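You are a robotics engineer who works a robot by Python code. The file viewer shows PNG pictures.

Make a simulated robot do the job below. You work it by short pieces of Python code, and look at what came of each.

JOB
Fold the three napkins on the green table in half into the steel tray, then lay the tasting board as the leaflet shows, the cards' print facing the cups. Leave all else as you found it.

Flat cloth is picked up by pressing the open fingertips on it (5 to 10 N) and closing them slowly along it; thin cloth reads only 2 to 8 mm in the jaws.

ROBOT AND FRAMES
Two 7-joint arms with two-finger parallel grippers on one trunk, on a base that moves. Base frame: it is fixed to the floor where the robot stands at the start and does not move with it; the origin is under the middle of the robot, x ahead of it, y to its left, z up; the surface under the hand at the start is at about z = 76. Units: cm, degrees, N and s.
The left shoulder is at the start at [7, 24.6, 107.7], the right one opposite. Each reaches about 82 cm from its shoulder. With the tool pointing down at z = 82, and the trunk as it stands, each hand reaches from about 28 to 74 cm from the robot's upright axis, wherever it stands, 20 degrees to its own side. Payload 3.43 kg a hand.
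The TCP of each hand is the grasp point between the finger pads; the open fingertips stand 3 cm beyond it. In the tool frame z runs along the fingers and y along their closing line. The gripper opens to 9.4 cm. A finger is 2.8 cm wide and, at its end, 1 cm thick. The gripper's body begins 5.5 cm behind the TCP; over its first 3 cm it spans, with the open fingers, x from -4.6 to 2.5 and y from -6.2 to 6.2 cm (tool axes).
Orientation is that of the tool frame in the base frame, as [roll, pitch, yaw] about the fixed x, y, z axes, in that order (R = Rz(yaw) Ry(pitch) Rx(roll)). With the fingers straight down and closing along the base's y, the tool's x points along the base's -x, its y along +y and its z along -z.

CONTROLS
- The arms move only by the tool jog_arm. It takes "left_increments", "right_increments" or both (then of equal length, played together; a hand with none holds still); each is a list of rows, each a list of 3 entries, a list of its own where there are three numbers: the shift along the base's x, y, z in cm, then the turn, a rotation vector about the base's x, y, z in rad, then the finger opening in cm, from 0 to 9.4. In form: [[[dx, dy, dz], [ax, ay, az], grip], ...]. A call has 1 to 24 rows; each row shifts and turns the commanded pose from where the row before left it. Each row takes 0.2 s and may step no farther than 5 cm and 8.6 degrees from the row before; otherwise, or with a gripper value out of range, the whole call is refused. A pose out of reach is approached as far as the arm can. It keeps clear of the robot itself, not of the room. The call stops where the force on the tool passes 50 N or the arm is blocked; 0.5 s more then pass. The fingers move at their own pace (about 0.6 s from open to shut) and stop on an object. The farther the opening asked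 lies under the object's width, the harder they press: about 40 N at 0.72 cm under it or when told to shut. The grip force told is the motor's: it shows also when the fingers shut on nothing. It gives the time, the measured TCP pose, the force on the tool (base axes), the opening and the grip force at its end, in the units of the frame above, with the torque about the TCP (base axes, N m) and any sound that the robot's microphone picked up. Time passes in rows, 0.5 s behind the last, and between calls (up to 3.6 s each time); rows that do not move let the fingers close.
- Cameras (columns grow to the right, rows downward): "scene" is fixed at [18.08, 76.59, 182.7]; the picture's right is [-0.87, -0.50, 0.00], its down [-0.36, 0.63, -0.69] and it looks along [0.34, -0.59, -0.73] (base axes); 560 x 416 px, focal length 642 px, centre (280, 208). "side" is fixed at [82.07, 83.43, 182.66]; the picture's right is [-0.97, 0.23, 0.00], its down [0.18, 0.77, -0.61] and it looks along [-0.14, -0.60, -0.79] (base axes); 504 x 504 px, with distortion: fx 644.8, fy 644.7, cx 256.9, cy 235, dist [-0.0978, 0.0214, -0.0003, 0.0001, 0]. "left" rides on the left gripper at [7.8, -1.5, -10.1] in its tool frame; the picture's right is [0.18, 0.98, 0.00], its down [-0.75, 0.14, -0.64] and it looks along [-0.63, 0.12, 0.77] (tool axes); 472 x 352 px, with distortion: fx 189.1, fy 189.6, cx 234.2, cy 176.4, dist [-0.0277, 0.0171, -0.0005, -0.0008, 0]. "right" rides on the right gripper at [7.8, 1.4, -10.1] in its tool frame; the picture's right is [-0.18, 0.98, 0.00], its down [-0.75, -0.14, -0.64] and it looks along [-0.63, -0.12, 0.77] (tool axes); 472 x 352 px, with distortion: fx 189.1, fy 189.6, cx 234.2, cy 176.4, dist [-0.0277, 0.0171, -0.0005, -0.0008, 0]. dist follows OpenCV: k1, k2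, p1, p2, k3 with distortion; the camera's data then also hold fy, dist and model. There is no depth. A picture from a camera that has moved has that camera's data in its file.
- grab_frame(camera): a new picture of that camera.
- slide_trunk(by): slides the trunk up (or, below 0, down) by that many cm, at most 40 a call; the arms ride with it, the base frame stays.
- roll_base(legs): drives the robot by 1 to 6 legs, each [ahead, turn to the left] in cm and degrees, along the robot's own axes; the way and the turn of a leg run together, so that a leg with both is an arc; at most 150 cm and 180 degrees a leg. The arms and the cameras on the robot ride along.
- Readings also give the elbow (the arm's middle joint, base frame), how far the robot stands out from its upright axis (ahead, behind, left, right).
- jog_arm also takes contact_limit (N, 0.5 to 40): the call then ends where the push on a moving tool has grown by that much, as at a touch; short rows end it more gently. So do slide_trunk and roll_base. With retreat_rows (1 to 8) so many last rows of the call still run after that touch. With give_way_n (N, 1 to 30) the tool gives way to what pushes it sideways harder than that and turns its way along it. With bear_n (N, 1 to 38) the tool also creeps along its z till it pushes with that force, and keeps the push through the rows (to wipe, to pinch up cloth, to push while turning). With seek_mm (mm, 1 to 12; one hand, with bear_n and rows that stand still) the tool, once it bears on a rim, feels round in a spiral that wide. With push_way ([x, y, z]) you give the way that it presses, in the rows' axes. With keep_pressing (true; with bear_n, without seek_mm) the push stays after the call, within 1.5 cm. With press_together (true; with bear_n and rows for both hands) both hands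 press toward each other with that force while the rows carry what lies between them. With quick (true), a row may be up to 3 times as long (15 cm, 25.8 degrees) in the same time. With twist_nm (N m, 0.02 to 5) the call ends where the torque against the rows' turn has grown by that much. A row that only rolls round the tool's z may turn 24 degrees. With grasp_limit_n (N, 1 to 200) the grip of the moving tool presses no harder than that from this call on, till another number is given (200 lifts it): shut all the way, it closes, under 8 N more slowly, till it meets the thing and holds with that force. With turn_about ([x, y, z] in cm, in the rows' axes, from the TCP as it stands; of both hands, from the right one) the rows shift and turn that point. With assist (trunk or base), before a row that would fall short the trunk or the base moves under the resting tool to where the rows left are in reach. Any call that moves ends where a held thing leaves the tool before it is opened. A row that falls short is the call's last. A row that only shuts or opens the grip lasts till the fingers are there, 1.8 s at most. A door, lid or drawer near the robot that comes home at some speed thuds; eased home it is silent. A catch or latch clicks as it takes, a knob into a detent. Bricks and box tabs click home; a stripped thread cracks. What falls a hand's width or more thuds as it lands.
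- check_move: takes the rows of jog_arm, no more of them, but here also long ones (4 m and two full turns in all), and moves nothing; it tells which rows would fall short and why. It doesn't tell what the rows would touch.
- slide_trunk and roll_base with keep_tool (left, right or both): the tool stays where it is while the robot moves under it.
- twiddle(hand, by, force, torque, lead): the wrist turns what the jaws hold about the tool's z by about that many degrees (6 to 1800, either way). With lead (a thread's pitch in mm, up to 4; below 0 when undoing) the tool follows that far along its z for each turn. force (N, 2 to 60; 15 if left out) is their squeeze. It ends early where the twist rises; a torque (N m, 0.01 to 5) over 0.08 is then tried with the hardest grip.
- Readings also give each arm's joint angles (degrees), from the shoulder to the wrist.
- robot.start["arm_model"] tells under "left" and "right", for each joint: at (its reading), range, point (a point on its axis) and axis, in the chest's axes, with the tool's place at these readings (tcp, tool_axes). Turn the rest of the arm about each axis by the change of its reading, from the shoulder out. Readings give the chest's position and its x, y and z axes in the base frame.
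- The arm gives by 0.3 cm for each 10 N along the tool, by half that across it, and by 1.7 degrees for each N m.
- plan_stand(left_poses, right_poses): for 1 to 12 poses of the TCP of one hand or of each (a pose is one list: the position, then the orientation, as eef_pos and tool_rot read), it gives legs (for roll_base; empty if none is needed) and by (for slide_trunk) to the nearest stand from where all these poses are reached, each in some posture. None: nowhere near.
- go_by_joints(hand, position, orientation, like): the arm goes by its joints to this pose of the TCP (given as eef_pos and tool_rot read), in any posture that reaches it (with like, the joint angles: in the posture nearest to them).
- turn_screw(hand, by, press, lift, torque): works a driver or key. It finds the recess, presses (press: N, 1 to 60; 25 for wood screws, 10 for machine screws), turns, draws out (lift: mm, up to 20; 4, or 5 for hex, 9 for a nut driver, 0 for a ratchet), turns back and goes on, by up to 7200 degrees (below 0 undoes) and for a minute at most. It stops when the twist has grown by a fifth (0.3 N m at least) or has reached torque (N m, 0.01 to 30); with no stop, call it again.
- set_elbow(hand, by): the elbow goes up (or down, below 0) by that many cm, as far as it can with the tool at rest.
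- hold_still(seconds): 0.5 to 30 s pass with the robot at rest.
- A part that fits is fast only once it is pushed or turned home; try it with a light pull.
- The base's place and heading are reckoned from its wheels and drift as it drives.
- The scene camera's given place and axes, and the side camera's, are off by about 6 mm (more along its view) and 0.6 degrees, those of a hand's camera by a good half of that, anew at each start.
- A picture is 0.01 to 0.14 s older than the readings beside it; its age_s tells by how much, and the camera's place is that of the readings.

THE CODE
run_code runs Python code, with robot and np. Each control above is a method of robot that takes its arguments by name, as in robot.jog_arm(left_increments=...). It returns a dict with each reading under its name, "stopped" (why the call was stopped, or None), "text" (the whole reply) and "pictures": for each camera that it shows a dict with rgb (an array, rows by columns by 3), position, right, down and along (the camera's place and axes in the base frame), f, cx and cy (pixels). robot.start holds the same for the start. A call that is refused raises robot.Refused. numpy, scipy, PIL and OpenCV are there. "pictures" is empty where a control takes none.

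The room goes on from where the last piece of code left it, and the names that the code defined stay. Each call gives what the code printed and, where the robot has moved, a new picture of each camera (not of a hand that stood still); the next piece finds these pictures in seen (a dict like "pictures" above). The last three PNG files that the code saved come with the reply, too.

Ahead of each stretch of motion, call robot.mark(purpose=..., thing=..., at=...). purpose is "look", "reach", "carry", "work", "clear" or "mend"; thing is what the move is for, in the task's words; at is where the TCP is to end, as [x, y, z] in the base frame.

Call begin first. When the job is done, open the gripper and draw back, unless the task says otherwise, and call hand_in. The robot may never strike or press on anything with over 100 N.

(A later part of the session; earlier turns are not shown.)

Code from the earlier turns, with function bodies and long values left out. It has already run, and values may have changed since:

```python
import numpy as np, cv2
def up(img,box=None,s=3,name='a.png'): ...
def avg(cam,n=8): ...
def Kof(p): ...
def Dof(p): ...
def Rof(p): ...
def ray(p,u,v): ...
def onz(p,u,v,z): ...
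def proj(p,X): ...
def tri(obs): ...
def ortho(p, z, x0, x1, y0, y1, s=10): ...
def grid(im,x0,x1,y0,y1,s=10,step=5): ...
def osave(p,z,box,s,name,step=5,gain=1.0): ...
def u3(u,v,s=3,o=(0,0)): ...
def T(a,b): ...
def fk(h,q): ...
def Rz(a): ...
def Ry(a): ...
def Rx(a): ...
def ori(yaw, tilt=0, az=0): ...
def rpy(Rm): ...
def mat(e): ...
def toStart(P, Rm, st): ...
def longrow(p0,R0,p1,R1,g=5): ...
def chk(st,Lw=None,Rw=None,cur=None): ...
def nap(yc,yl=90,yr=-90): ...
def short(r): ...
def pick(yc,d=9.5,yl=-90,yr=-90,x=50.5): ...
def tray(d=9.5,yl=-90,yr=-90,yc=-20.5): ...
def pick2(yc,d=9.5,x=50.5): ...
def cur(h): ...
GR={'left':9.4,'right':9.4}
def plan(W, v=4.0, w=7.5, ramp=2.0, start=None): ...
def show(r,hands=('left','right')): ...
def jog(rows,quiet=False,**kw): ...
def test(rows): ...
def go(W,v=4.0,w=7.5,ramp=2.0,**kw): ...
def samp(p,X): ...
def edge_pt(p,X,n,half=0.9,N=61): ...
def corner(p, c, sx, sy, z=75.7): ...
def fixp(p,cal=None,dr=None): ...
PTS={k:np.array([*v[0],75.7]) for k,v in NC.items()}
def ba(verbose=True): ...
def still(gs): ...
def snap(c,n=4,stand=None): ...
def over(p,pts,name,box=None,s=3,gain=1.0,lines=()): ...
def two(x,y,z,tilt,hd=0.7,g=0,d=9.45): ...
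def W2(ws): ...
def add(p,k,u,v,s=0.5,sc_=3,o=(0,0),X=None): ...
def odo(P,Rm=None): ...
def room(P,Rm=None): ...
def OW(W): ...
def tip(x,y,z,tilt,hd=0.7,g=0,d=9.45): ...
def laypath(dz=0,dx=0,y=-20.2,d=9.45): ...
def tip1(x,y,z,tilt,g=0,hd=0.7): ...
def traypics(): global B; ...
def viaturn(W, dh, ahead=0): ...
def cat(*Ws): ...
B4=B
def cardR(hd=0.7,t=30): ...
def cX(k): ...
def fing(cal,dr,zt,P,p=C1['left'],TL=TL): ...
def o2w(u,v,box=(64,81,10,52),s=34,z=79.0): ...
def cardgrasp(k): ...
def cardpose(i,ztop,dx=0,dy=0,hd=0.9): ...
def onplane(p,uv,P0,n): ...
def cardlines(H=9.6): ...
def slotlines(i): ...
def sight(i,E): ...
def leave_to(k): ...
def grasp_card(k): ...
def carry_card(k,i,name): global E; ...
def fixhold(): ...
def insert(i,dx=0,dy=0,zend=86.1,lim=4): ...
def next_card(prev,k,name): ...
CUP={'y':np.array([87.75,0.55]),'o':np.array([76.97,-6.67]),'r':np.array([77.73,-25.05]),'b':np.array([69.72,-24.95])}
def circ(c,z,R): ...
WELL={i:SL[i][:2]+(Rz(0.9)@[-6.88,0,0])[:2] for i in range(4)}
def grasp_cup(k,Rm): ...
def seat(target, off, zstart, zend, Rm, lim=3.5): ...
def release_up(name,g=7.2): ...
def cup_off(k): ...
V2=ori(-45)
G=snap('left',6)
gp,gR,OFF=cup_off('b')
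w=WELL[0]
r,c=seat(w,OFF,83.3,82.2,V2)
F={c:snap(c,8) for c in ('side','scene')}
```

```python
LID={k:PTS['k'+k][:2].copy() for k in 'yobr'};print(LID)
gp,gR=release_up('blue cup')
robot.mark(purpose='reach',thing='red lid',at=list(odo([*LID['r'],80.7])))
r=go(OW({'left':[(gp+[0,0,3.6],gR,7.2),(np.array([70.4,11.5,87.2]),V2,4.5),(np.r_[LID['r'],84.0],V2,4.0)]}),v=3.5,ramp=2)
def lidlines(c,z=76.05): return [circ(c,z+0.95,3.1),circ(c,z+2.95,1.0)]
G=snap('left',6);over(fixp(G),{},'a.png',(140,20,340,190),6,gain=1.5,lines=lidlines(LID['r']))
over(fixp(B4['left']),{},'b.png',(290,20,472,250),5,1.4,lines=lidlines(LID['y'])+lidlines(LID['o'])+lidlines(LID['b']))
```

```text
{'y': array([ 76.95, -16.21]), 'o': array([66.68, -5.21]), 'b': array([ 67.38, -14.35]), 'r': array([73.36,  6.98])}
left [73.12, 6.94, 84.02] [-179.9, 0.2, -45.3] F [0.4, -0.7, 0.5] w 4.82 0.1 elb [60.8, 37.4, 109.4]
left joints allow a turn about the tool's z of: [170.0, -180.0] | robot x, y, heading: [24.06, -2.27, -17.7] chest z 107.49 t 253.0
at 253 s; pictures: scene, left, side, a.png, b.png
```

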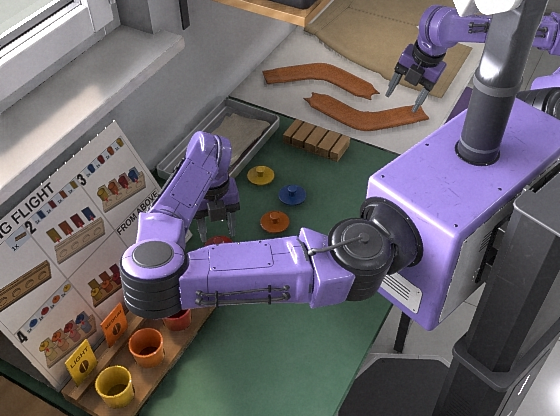

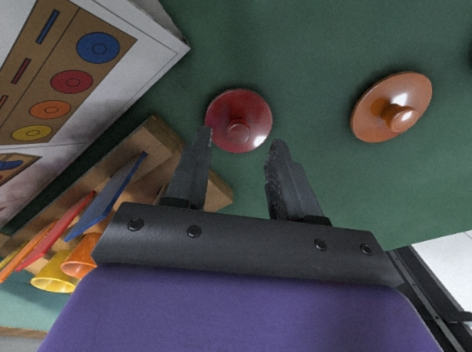

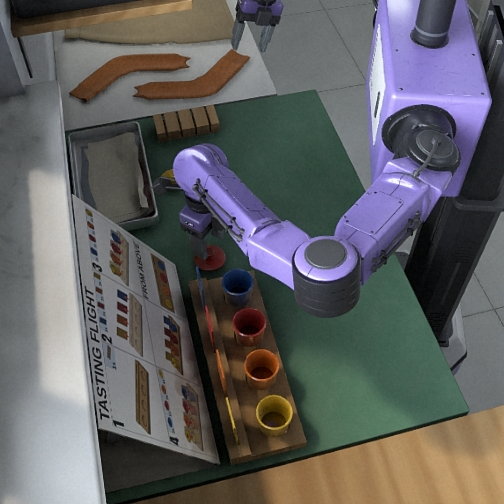

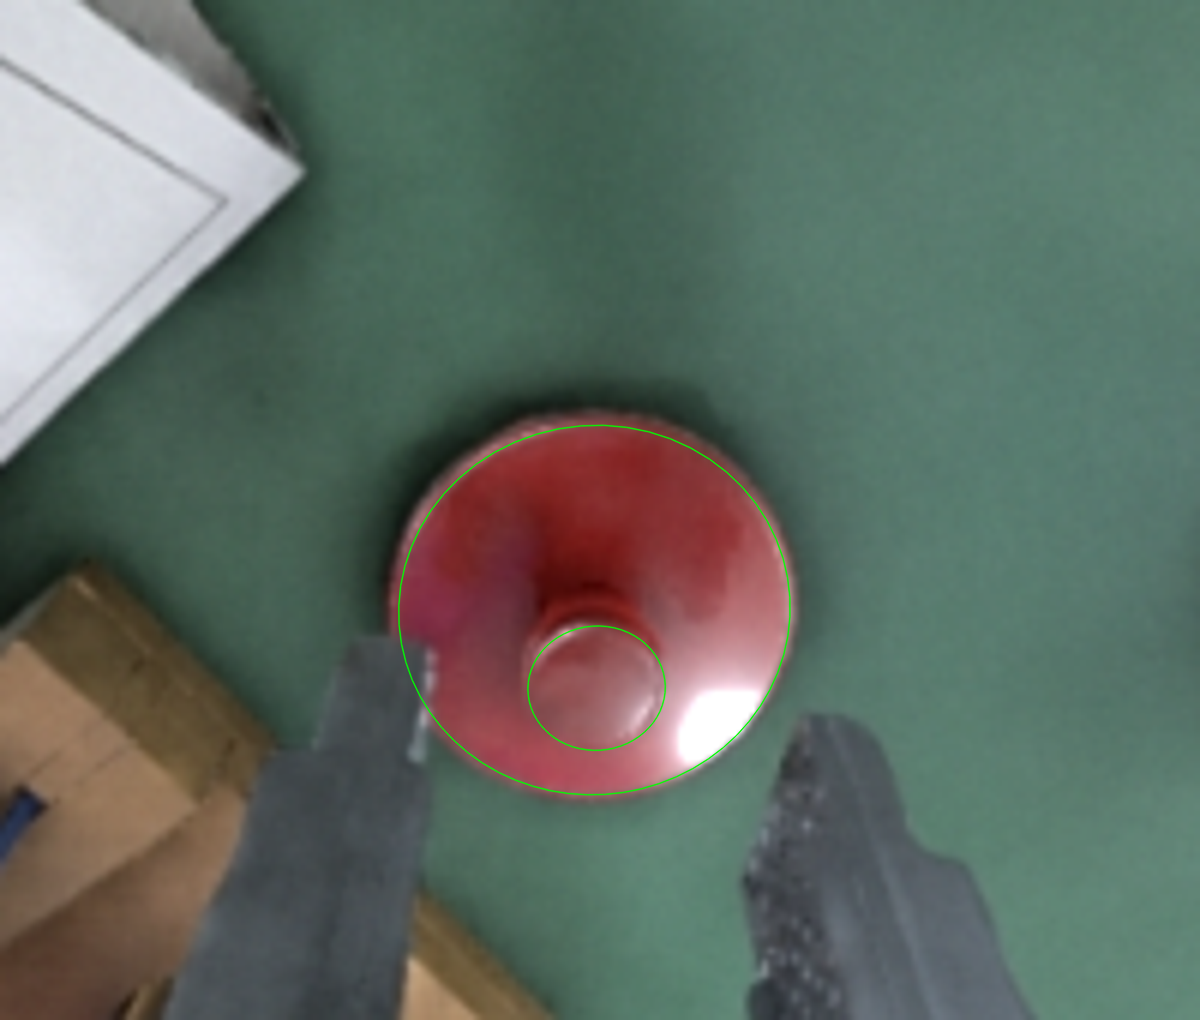

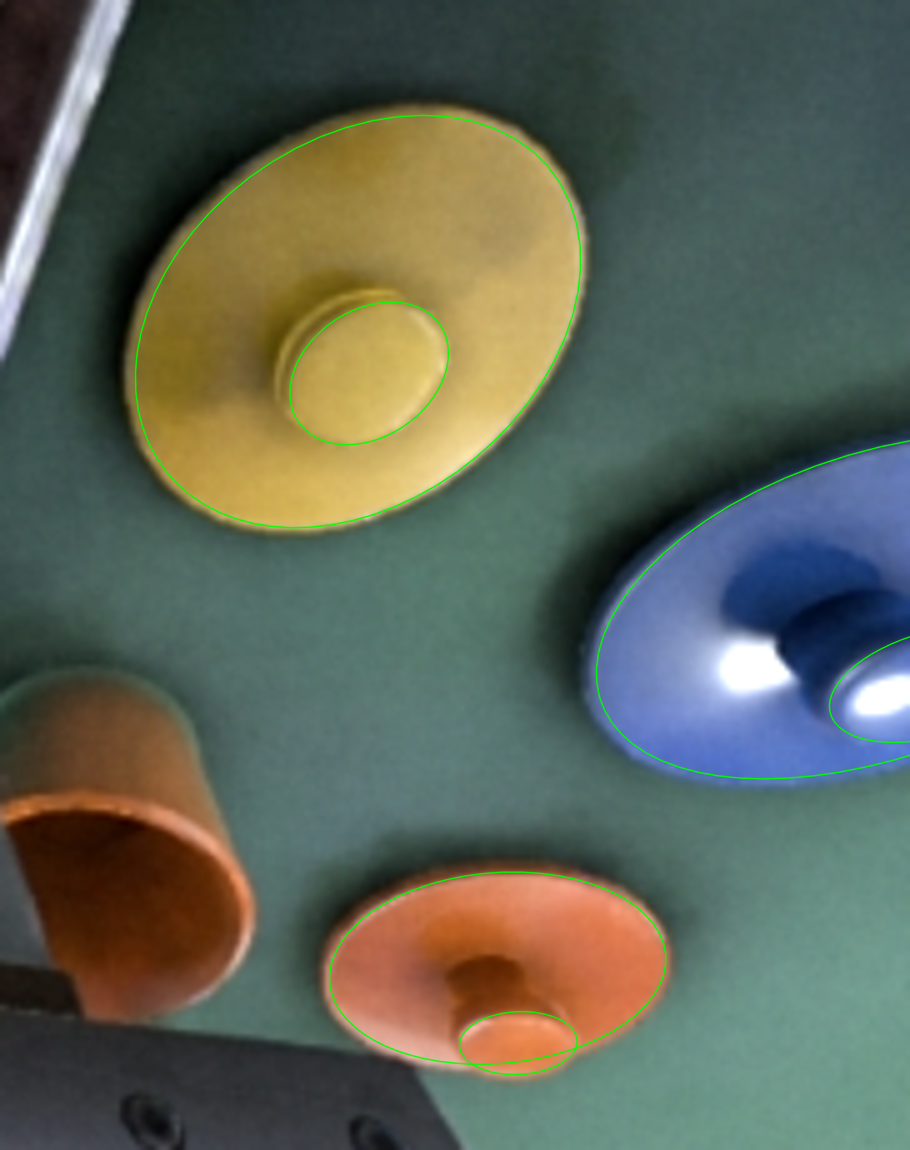

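```python
CW={'y':np.array([69.58,44.27]),'o':np.array([69.62,35.5]),'r':np.array([69.73,26.68]),'b':np.array([69.82,17.78])}
def grasp_lid(k):
    r=go(OW({'left':[(np.r_[LID[k],80.7],V2,4.0)]}),v=2)
    r=jog({'left':still([0,0])},grasp_limit_n=15)
    gp,gR=room(*cur('left'));o=gR.T@(np.r_[LID[k],76.05]-gp);o[1]=0
    assert 1.5<r['left_grip_width']<2.4
    return gp,gR,o
def lid_sight(k):
    G=snap('left',6);gp,gR=room(*cur('left'));c=gp+gR@OFF;print('plug',c,CW[k])
    over(fixp(G),{},'a.png',(140,0,340,190),6,gain=1.3,lines=lidlines(c,c[2])+[circ(CW[j],82.57,3) for j in CW])
gp,gR,OFF=grasp_lid('r');w=CW['r']
robot.mark(purpose='carry',thing='red lid',at=list(odo([*w,86.6])))
r=go(OW({'left':[(gp+[0,0,4],gR,0),(np.array([71,9,88.8]),V2,0),(np.array([69.8,w[1]-5,89.6]),V2,0),(np.r_[w,88.2],V2,0)]}),v=3.5,ramp=2.5)
lid_sight('r')
osave(fixp(F['side']),82.57,(64,80,12,50),30,'b.png',step=1,gain=1.3)
```

```text
left [73.18, 6.94, 80.73] [179.9, -0.2, -45.4] F [0.3, 0.3, 0.8] w 3.92 0.0 elb [61.1, 37.1, 108.3]
left joints allow a turn about the tool's z of: [180.0, -180.0] | robot x, y, heading: [24.06, -2.27, -17.7] chest z 107.49 t 254.5
left [73.16, 6.9, 80.7] [-179.9, -0.2, -45.4] F [-0.4, -0.2, 0.5] w 1.98 12.2 elb [61.1, 37.1, 108.3]
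left joints allow a turn about the tool's z of: [180.0, -180.0] | robot x, y, heading: [24.06, -2.27, -17.7] chest z 107.49 t 257.0
left [69.53, 26.59, 88.21] [179.8, 0.0, -45.0] F [-0.3, -0.3, -1.4] w 1.98 11.5 elb [43.5, 47.6, 105.1]
left joints allow a turn about the tool's z of: [130.0, -250.0] | robot x, y, heading: [24.06, -2.27, -17.7] chest z 107.51 t 259.7
plug [69.67 26.68 83.56] [69.73 26.68]
at 260 s; pictures: scene, left, side, a.png, b.png
```

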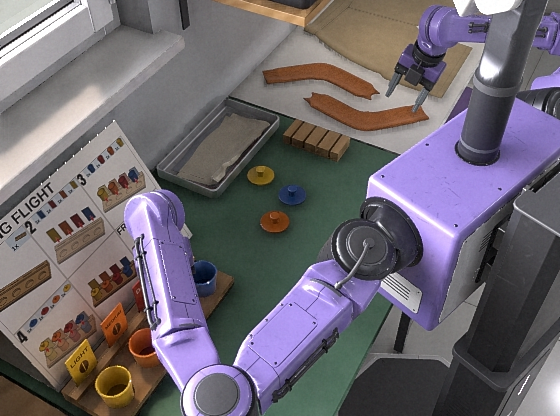

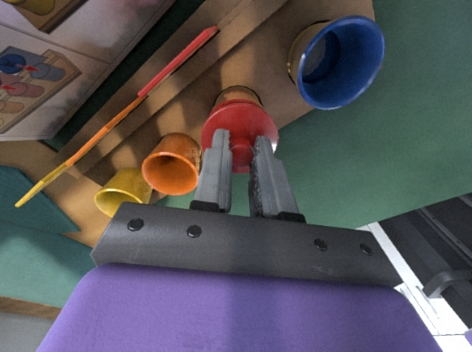

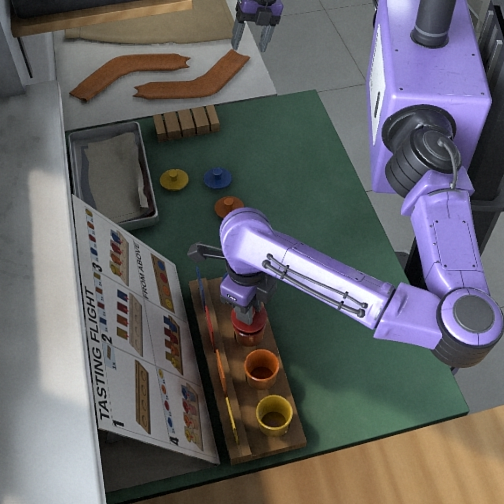

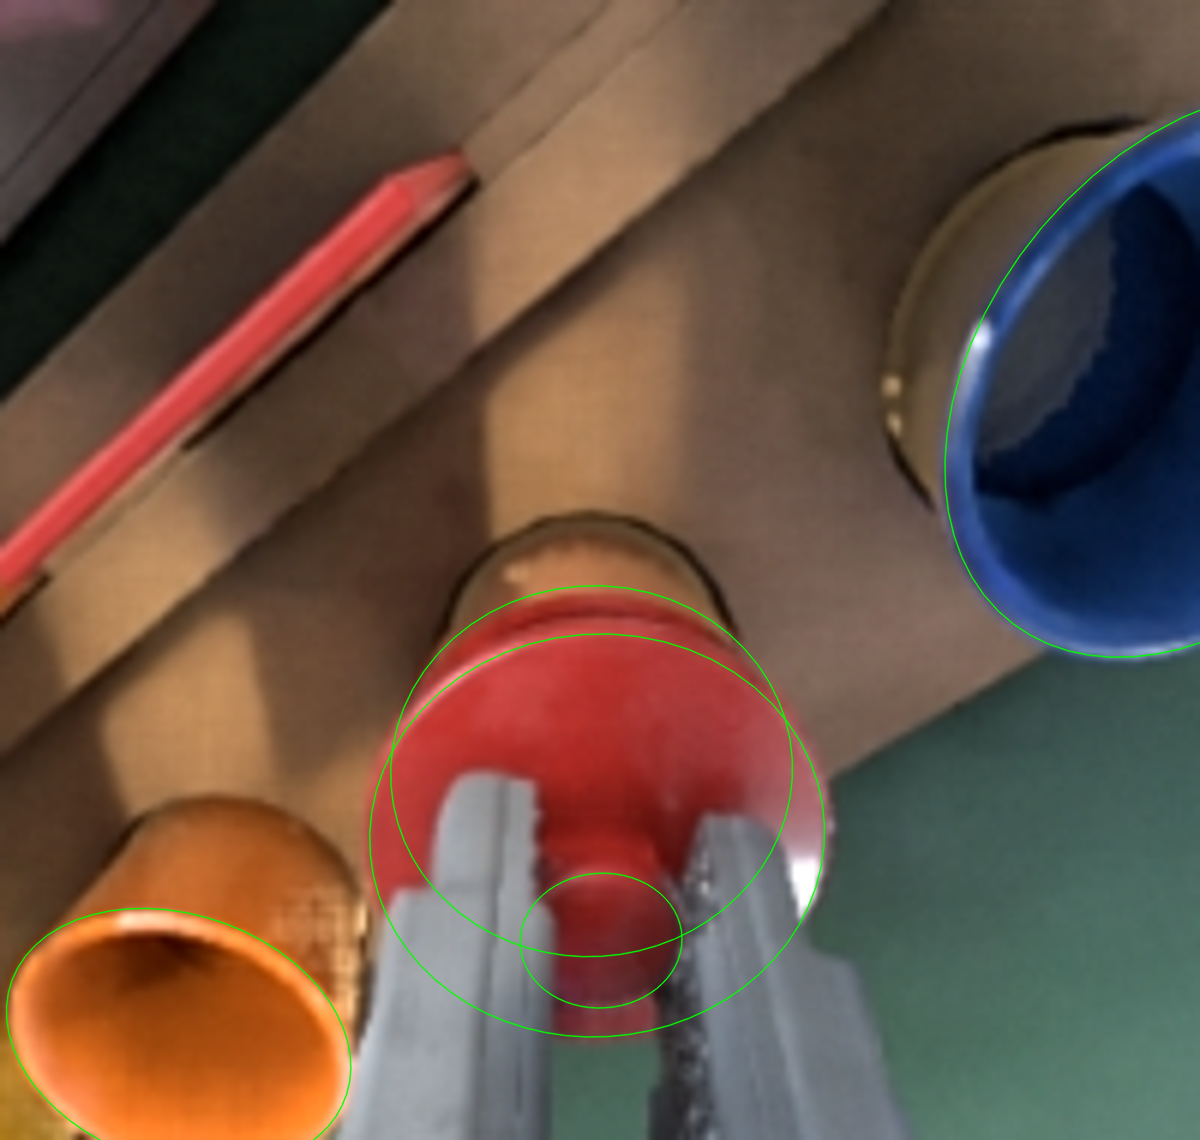

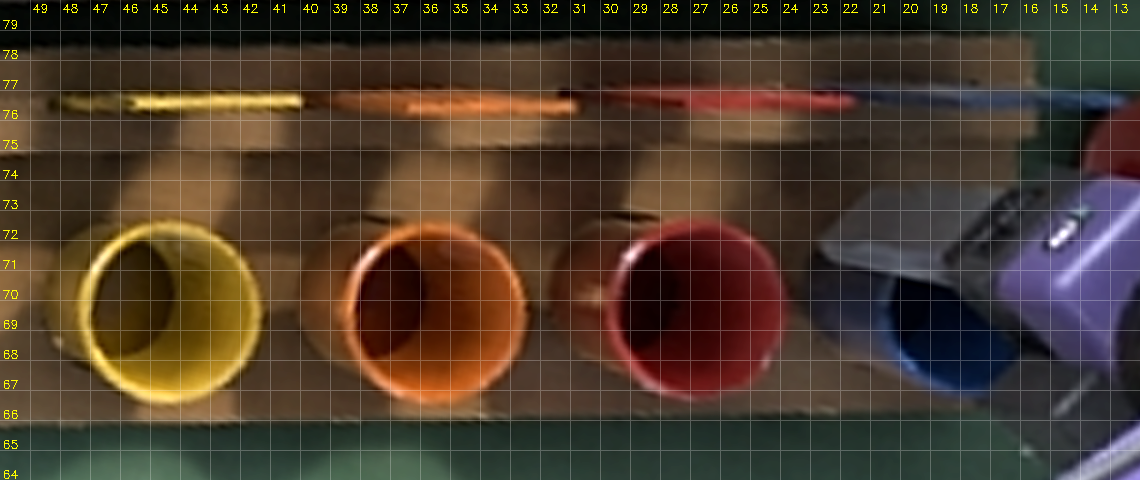

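```python
print(room(*cur('left')), OFF, CW, LID, GR)
```

```text
(array([69.72, 26.65, 88.21]), array([[ 0.71, -0.71, -0.  ],
       [-0.71, -0.71, -0.  ],
       [ 0.  ,  0.  , -1.  ]])) [-0.05  0.    4.65] {'y': array([69.58, 44.27]), 'o': array([69.62, 35.5 ]), 'r': array([69.73, 26.68]), 'b': array([69.82, 17.78])} {'y': array([ 76.95, -16.21]), 'o': array([66.68, -5.21]), 'b': array([ 67.38, -14.35]), 'r': array([73.36,  6.98])} {'left': 0.0, 'right': 6.0}
at 260 s; pictures: none, as the robot has not moved
```

```python
robot.mark(purpose='carry',thing='red lid',at=list(odo(np.r_[CW['r'],86.55])))
r,c=seat(CW['r'],OFF,82.9,81.5,V2)
```

```text
STOPPED stopped in row 10 (left hand): the force on the tool changed by as much as was asked; the commanded pose now lies on the row's line, as far along as the tool got
left [69.59, 26.62, 86.64] [-179.9, 0.0, -45.0] F [0.3, 0.9, 0.9] w 1.98 12.0 elb [43.4, 47.6, 105.0]
left joints allow a turn about the tool's z of: [130.0, -250.0] | robot x, y, heading: [24.06, -2.27, -17.7] | stopped in row 10 (left hand): the force on the tool changed by as much as was asked; the commanded pose now lies on the row's line, as far along as the tool got chest z 107.51 t 262.3
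held point [69.75 26.73 81.99] target [69.73 26.68]
at 262 s; pictures: scene, left, side
```

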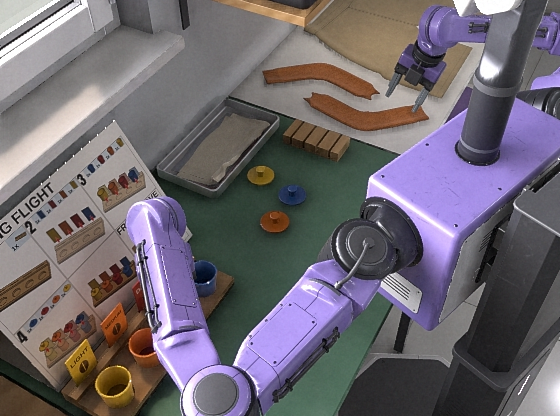

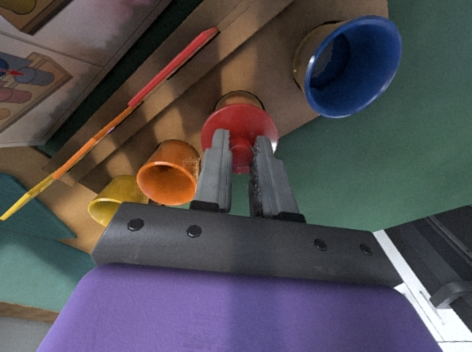

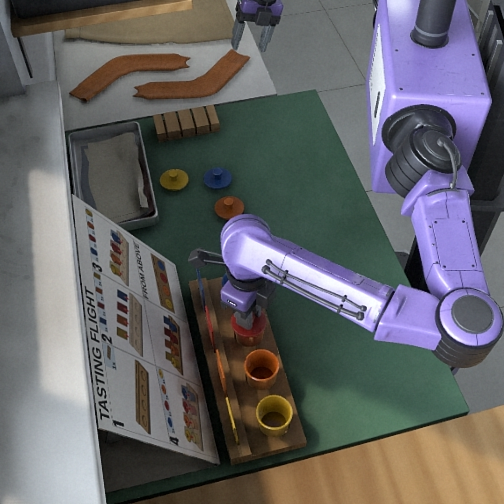

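```python
gp,gR=release_up('red lid',4)
k='o'
robot.mark(purpose='reach',thing='orange lid',at=list(odo(np.r_[LID[k],80.7])))
r=go(OW({'left':[(gp+[0,0,3.6],V2,4.0),(np.array([68,12,90.0]),V2,4.0),(np.r_[LID[k],84],V2,4.0)]}),v=4)
G=snap('left',4)
over(fixp(G),{},'a.png',(140,40,340,230),5,gain=1.3,lines=lidlines(np.r_[LID[k],76.05],76.05))
```

```text
left [66.35, -5.26, 84.05] [180.0, 0.2, -45.5] F [0.1, 0.5, 0.3] w 4.0 0.1 elb [66.0, 27.6, 109.9]
left joints allow a turn about the tool's z of: [190.0, -210.0] | robot x, y, heading: [24.06, -2.27, -17.7] chest z 107.51 t 265.8
at 266 s; pictures: scene, left, side, a.png
```

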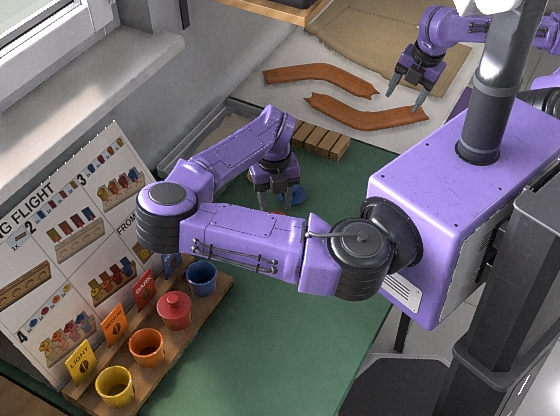

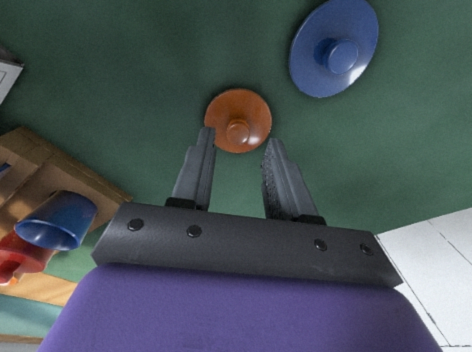

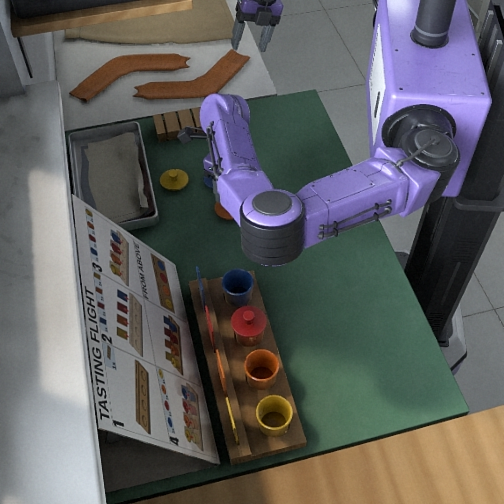

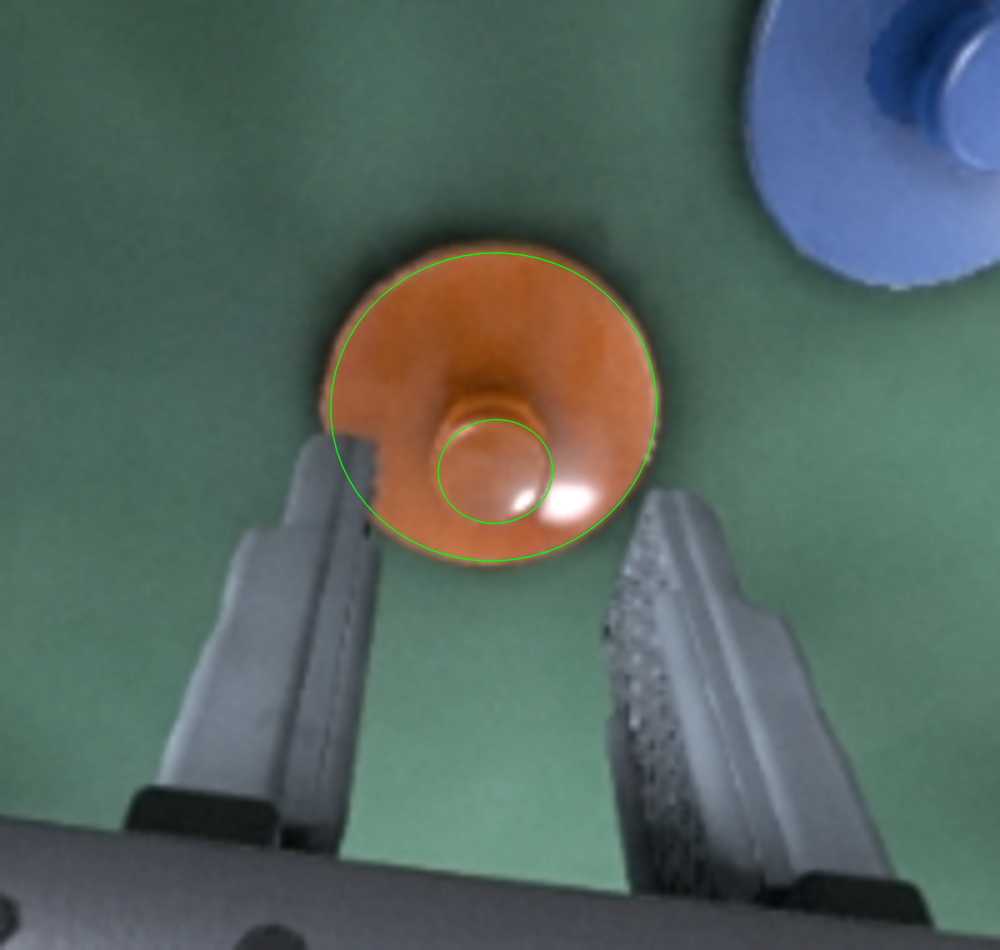

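```python
k='o'
gp,gR,OFF=grasp_lid(k);print(gp,OFF)
robot.mark(purpose='carry',thing='orange lid',at=list(odo(np.r_[CW[k],86.6])))
r=go(OW({'left':[(gp+[0,0.5,5],V2,0),(np.array([67.5,9,91.3]),V2,0),(np.array([69.2,31,91.3]),V2,0),(np.r_[CW[k]+[0,-0.2],90.2],V2,0),(np.r_[CW[k],88.3],V2,0)]}),v=3.6)
lid_sight(k)
```

```text
left [66.43, -5.27, 80.66] [-180.0, 0.1, -45.1] F [0.1, 0.1, 0.1] w 4.0 0.0 elb [66.2, 27.2, 108.4]
left joints allow a turn about the tool's z of: [200.0, -210.0] | robot x, y, heading: [24.06, -2.27, -17.7] chest z 107.51 t 267.1
left [66.44, -5.24, 80.71] [179.9, 0.1, -45.1] F [-0.3, 0.3, 0.1] w 1.98 11.9 elb [66.2, 27.2, 108.4]
left joints allow a turn about the tool's z of: [200.0, -210.0] | robot x, y, heading: [24.06, -2.27, -17.7] chest z 107.51 t 269.8
[66.72 -5.18 80.71] [-0.    0.    4.66]
left [69.43, 35.46, 88.24] [-179.9, -0.3, -45.2] F [0.4, 0.7, 0.1] w 1.98 11.9 elb [38.4, 47.9, 103.4]
left joints allow a turn about the tool's z of: [120.0, -270.0] | robot x, y, heading: [24.06, -2.27, -17.7] chest z 107.53 t 273.5
plug [69.61 35.51 83.58] [69.62 35.5 ]
at 274 s; pictures: scene, left, side, a.png
```

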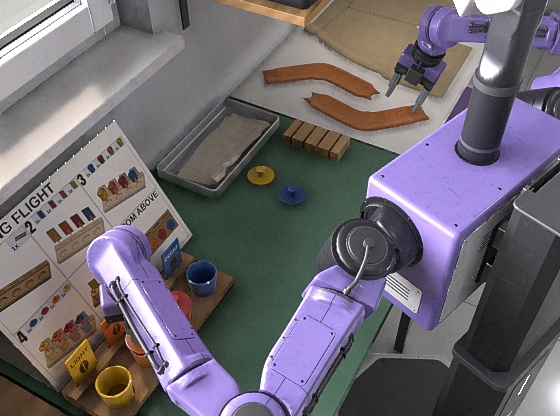

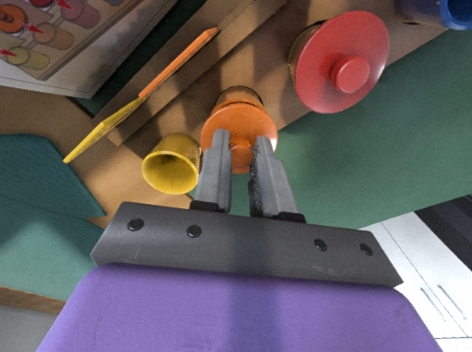

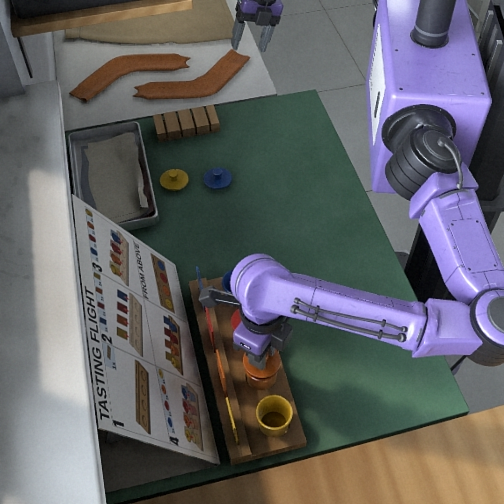

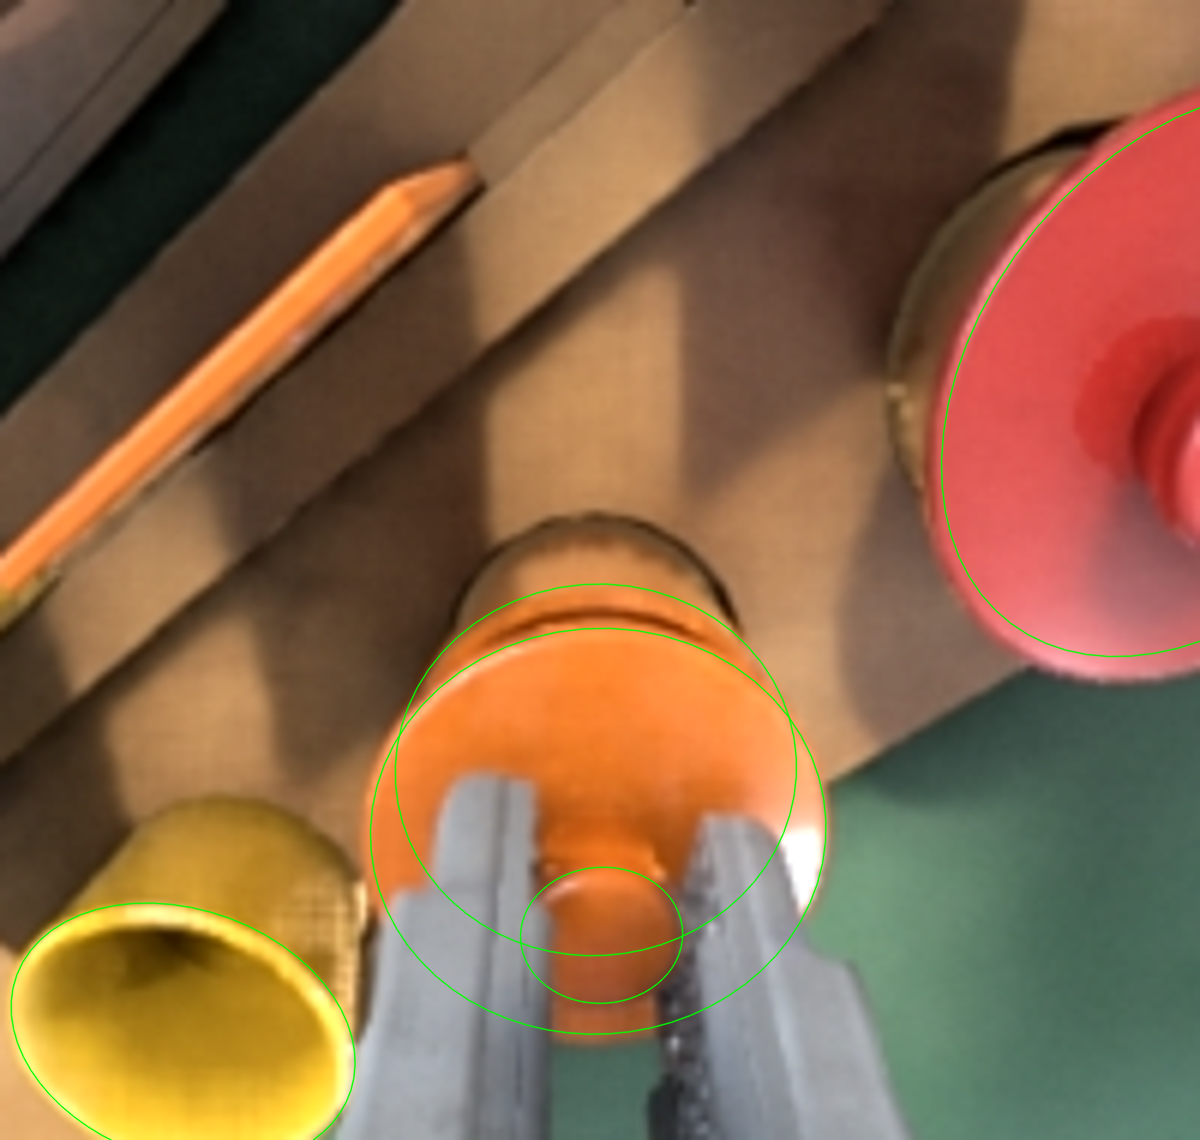

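```python
r,c=seat(CW['o'],OFF,82.9,81.5,V2)
```

```text
STOPPED stopped in row 10 (left hand): the force on the tool changed by as much as was asked; the commanded pose now lies on the row's line, as far along as the tool got
left [69.46, 35.34, 86.65] [-179.9, 0.2, -45.2] F [-0.1, -0.3, 1.2] w 1.98 12.2 elb [38.4, 47.9, 103.3]
left joints allow a turn about the tool's z of: [120.0, -270.0] | robot x, y, heading: [24.06, -2.27, -17.7] | stopped in row 10 (left hand): the force on the tool changed by as much as was asked; the commanded pose now lies on the row's line, as far along as the tool got chest z 107.53 t 276.1
held point [69.62 35.42 81.99] target [69.62 35.5 ]
at 276 s; pictures: scene, left, side
```

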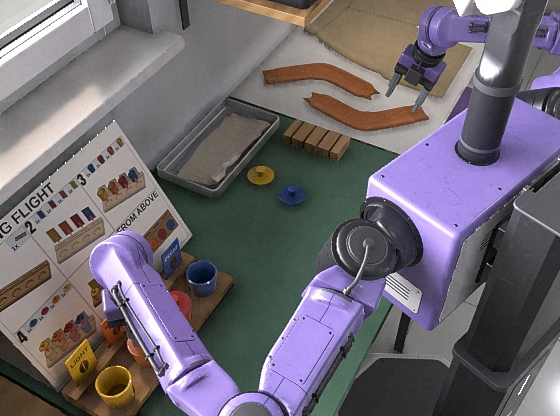

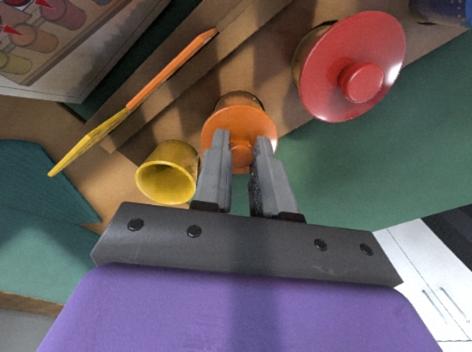

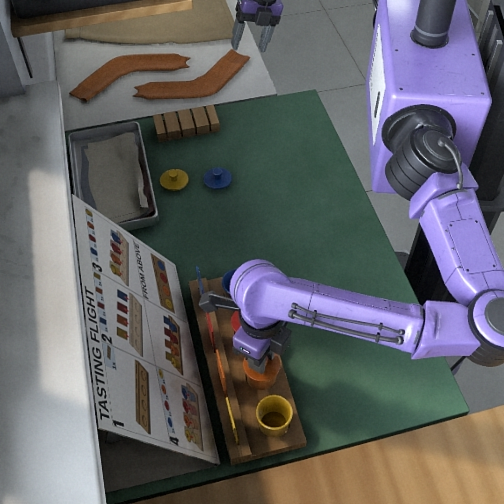

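```python
gp,gR=release_up('orange lid',4)
k='y'
robot.mark(purpose='reach',thing='yellow lid',at=list(odo(np.r_[LID[k],80.7])))
r=go(OW({'left':[(gp+[0,0,3.8],V2,4.0),(np.array([69.5,10,90.2]),V2,4.0),(np.r_[LID[k],84],V2,4.0)]}),v=4)
G=snap('left',4)
over(fixp(G),{},'a.png',(140,40,340,230),5,gain=1.3,lines=lidlines(np.r_[LID[k],76.05],76.05))
```

```text
left [76.58, -16.21, 84.03] [179.8, 0.2, -45.2] F [-0.2, 0.4, 0.5] w 4.0 0.1 elb [67.0, 15.3, 109.6]
left joints allow a turn about the tool's z of: [180.0, -230.0] | robot x, y, heading: [24.06, -2.27, -17.7] chest z 107.61 t 280.7
at 281 s; pictures: scene, left, side, a.png
```

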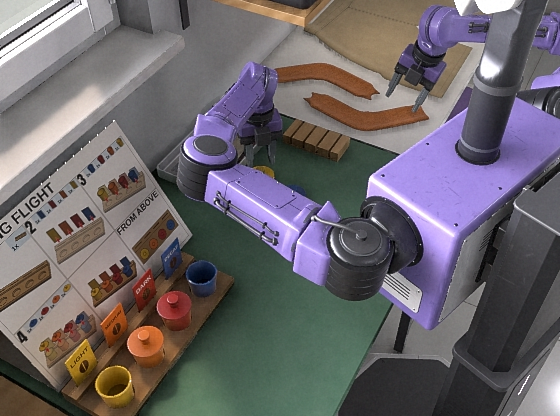

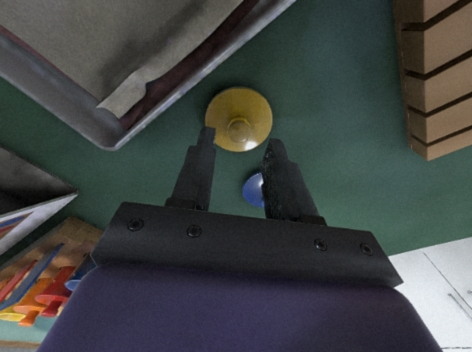

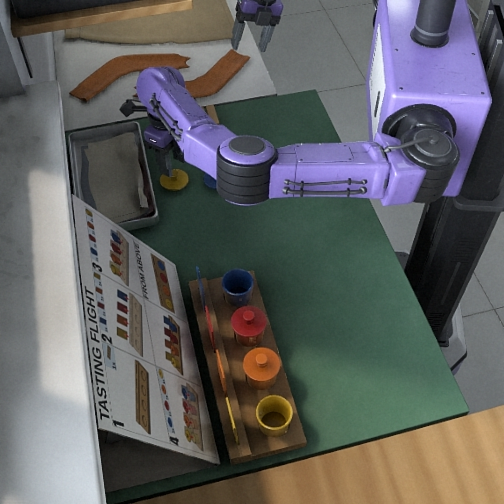

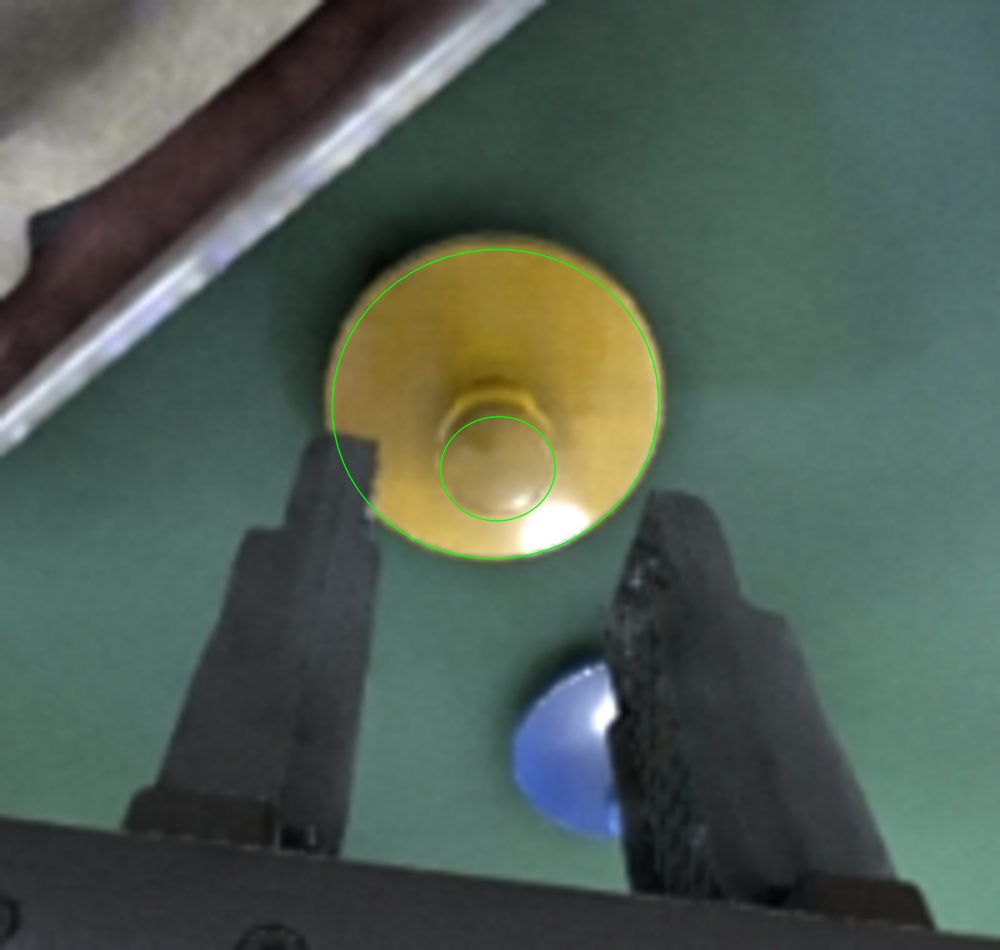

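```python
k='y'
gp,gR,OFF=grasp_lid(k);print(gp,OFF)
robot.mark(purpose='carry',thing='yellow lid',at=list(odo(np.r_[CW[k],86.6])))
r=go(OW({'left':[(gp+[-0.3,0.5,4.5],V2,0),(np.array([69.0,8,91.3]),V2,0),(np.array([69.0,40,91.3]),V2,0),(np.r_[CW[k]+[0,-0.2],90.2],V2,0),(np.r_[CW[k],88.3],V2,0)]}),v=3.8)
lid_sight(k)
```

```text
left [76.67, -16.32, 80.72] [-179.8, -0.5, -44.7] F [-0.1, -0.6, 0.7] w 4.0 0.0 elb [67.0, 14.9, 107.9]
left joints allow a turn about the tool's z of: [180.0, -220.0] | robot x, y, heading: [24.06, -2.27, -17.7] chest z 107.61 t 282.0
left [76.67, -16.33, 80.66] [-179.7, -0.4, -45.0] F [0.0, 0.7, 1.3] w 1.98 12.2 elb [67.0, 14.9, 107.9]
left joints allow a turn about the tool's z of: [180.0, -220.0] | robot x, y, heading: [24.06, -2.27, -17.7] chest z 107.61 t 284.5
[ 76.99 -16.24  80.66] [-0.09  0.    4.61]
left [69.47, 44.3, 88.3] [179.9, 0.0, -45.1] F [-0.4, -0.2, -0.1] w 1.98 12.3 elb [36.4, 47.8, 102.9]
left joints allow a turn about the tool's z of: [100.0, -280.0] | robot x, y, heading: [24.06, -2.27, -17.7] chest z 107.53 t 289.3
plug [69.54 44.42 83.69] [69.58 44.27]
at 289 s; pictures: scene, left, side, a.png
```

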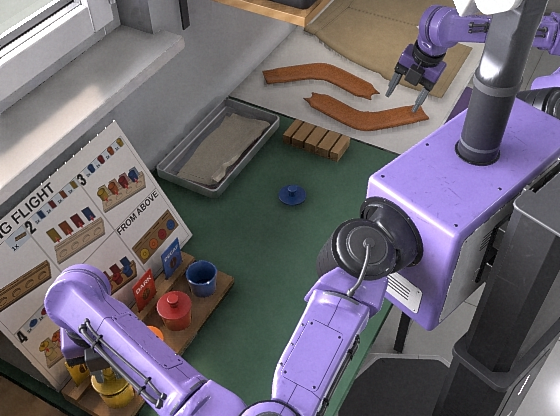

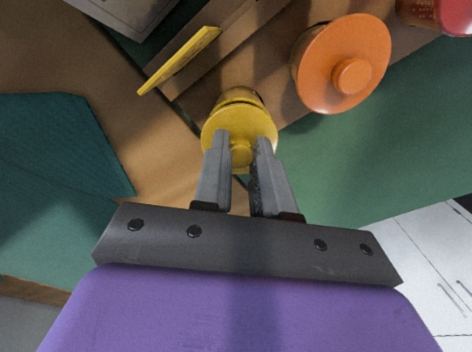

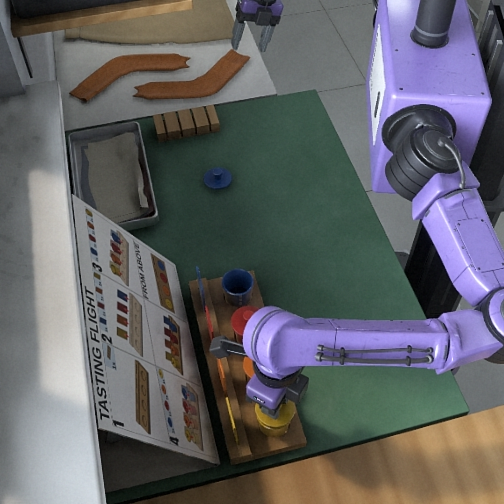

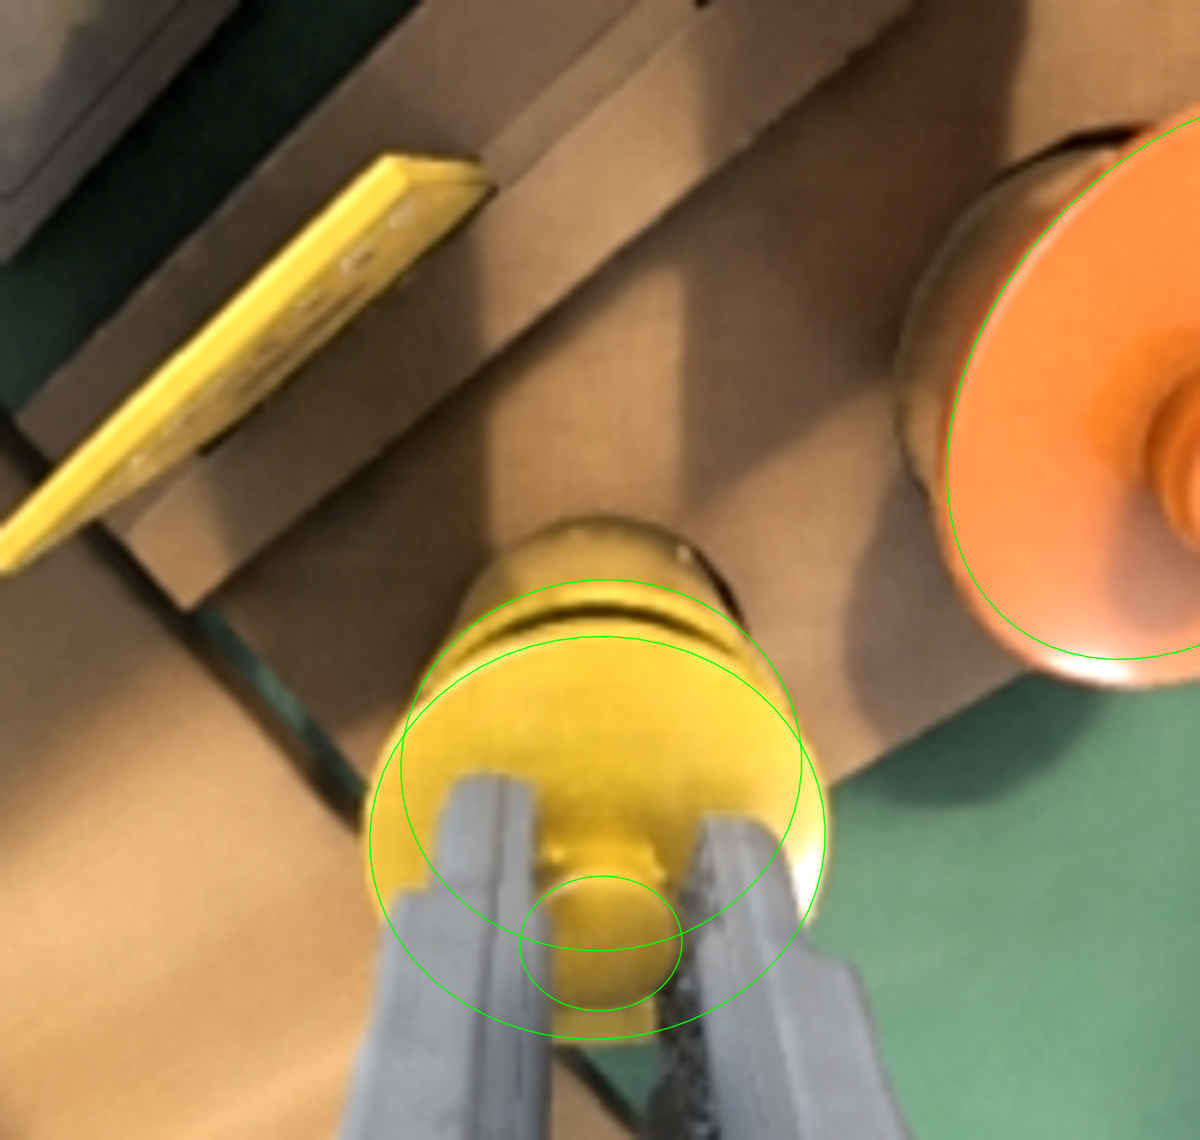

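```python
OFF[0]=0.03
r,c=seat(CW['y'],OFF,82.9,81.5,V2)
```

```text
STOPPED stopped in row 10 (left hand): the force on the tool changed by as much as was asked; the commanded pose now lies on the row's line, as far along as the tool got
left [69.46, 44.2, 86.63] [-179.9, 0.0, -45.1] F [-0.5, 0.1, 1.2] w 1.98 11.6 elb [36.2, 47.7, 102.4]
left joints allow a turn about the tool's z of: [100.0, -280.0] | robot x, y, heading: [24.06, -2.27, -17.7] | stopped in row 10 (left hand): the force on the tool changed by as much as was asked; the commanded pose now lies on the row's line, as far along as the tool got chest z 107.52 t 291.9
held point [69.62 44.25 82.02] target [69.58 44.27]
at 292 s; pictures: scene, left, side
```

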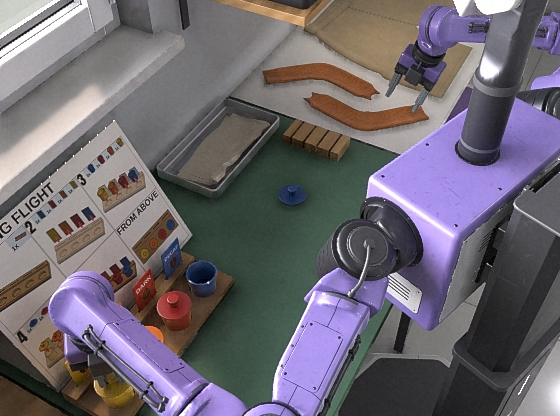

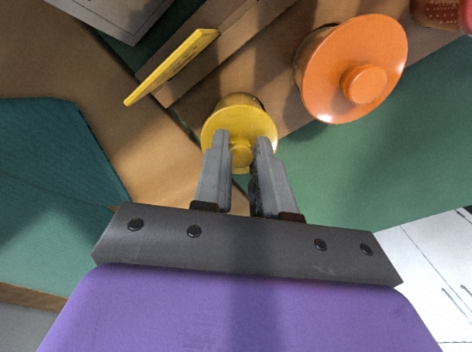

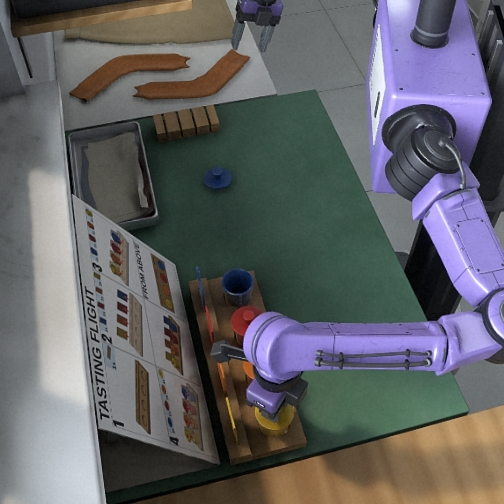

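```python
gp,gR=release_up('yellow lid',4)
k='b'
robot.mark(purpose='reach',thing='blue lid',at=list(odo(np.r_[LID[k],80.7])))
r=go(OW({'left':[(gp+[0,0,3.8],V2,4.0),(np.array([68.3,12,90.2]),V2,4.0),(np.r_[LID[k],84],V2,4.0)]}),v=4)
G=snap('left',4)
over(fixp(G),{},'a.png',(140,40,340,230),5,gain=1.3,lines=lidlines(np.r_[LID[k],76.05],76.05))
```

```text
left [67.0, -14.35, 84.04] [179.8, 0.1, -45.5] F [-0.1, -0.4, 0.3] w 4.0 0.1 elb [67.1, 18.2, 111.4]
left joints allow a turn about the tool's z of: [190.0, -210.0] | robot x, y, heading: [24.06, -2.27, -17.7] chest z 107.56 t 296.5
at 297 s; pictures: scene, left, side, a.png
```

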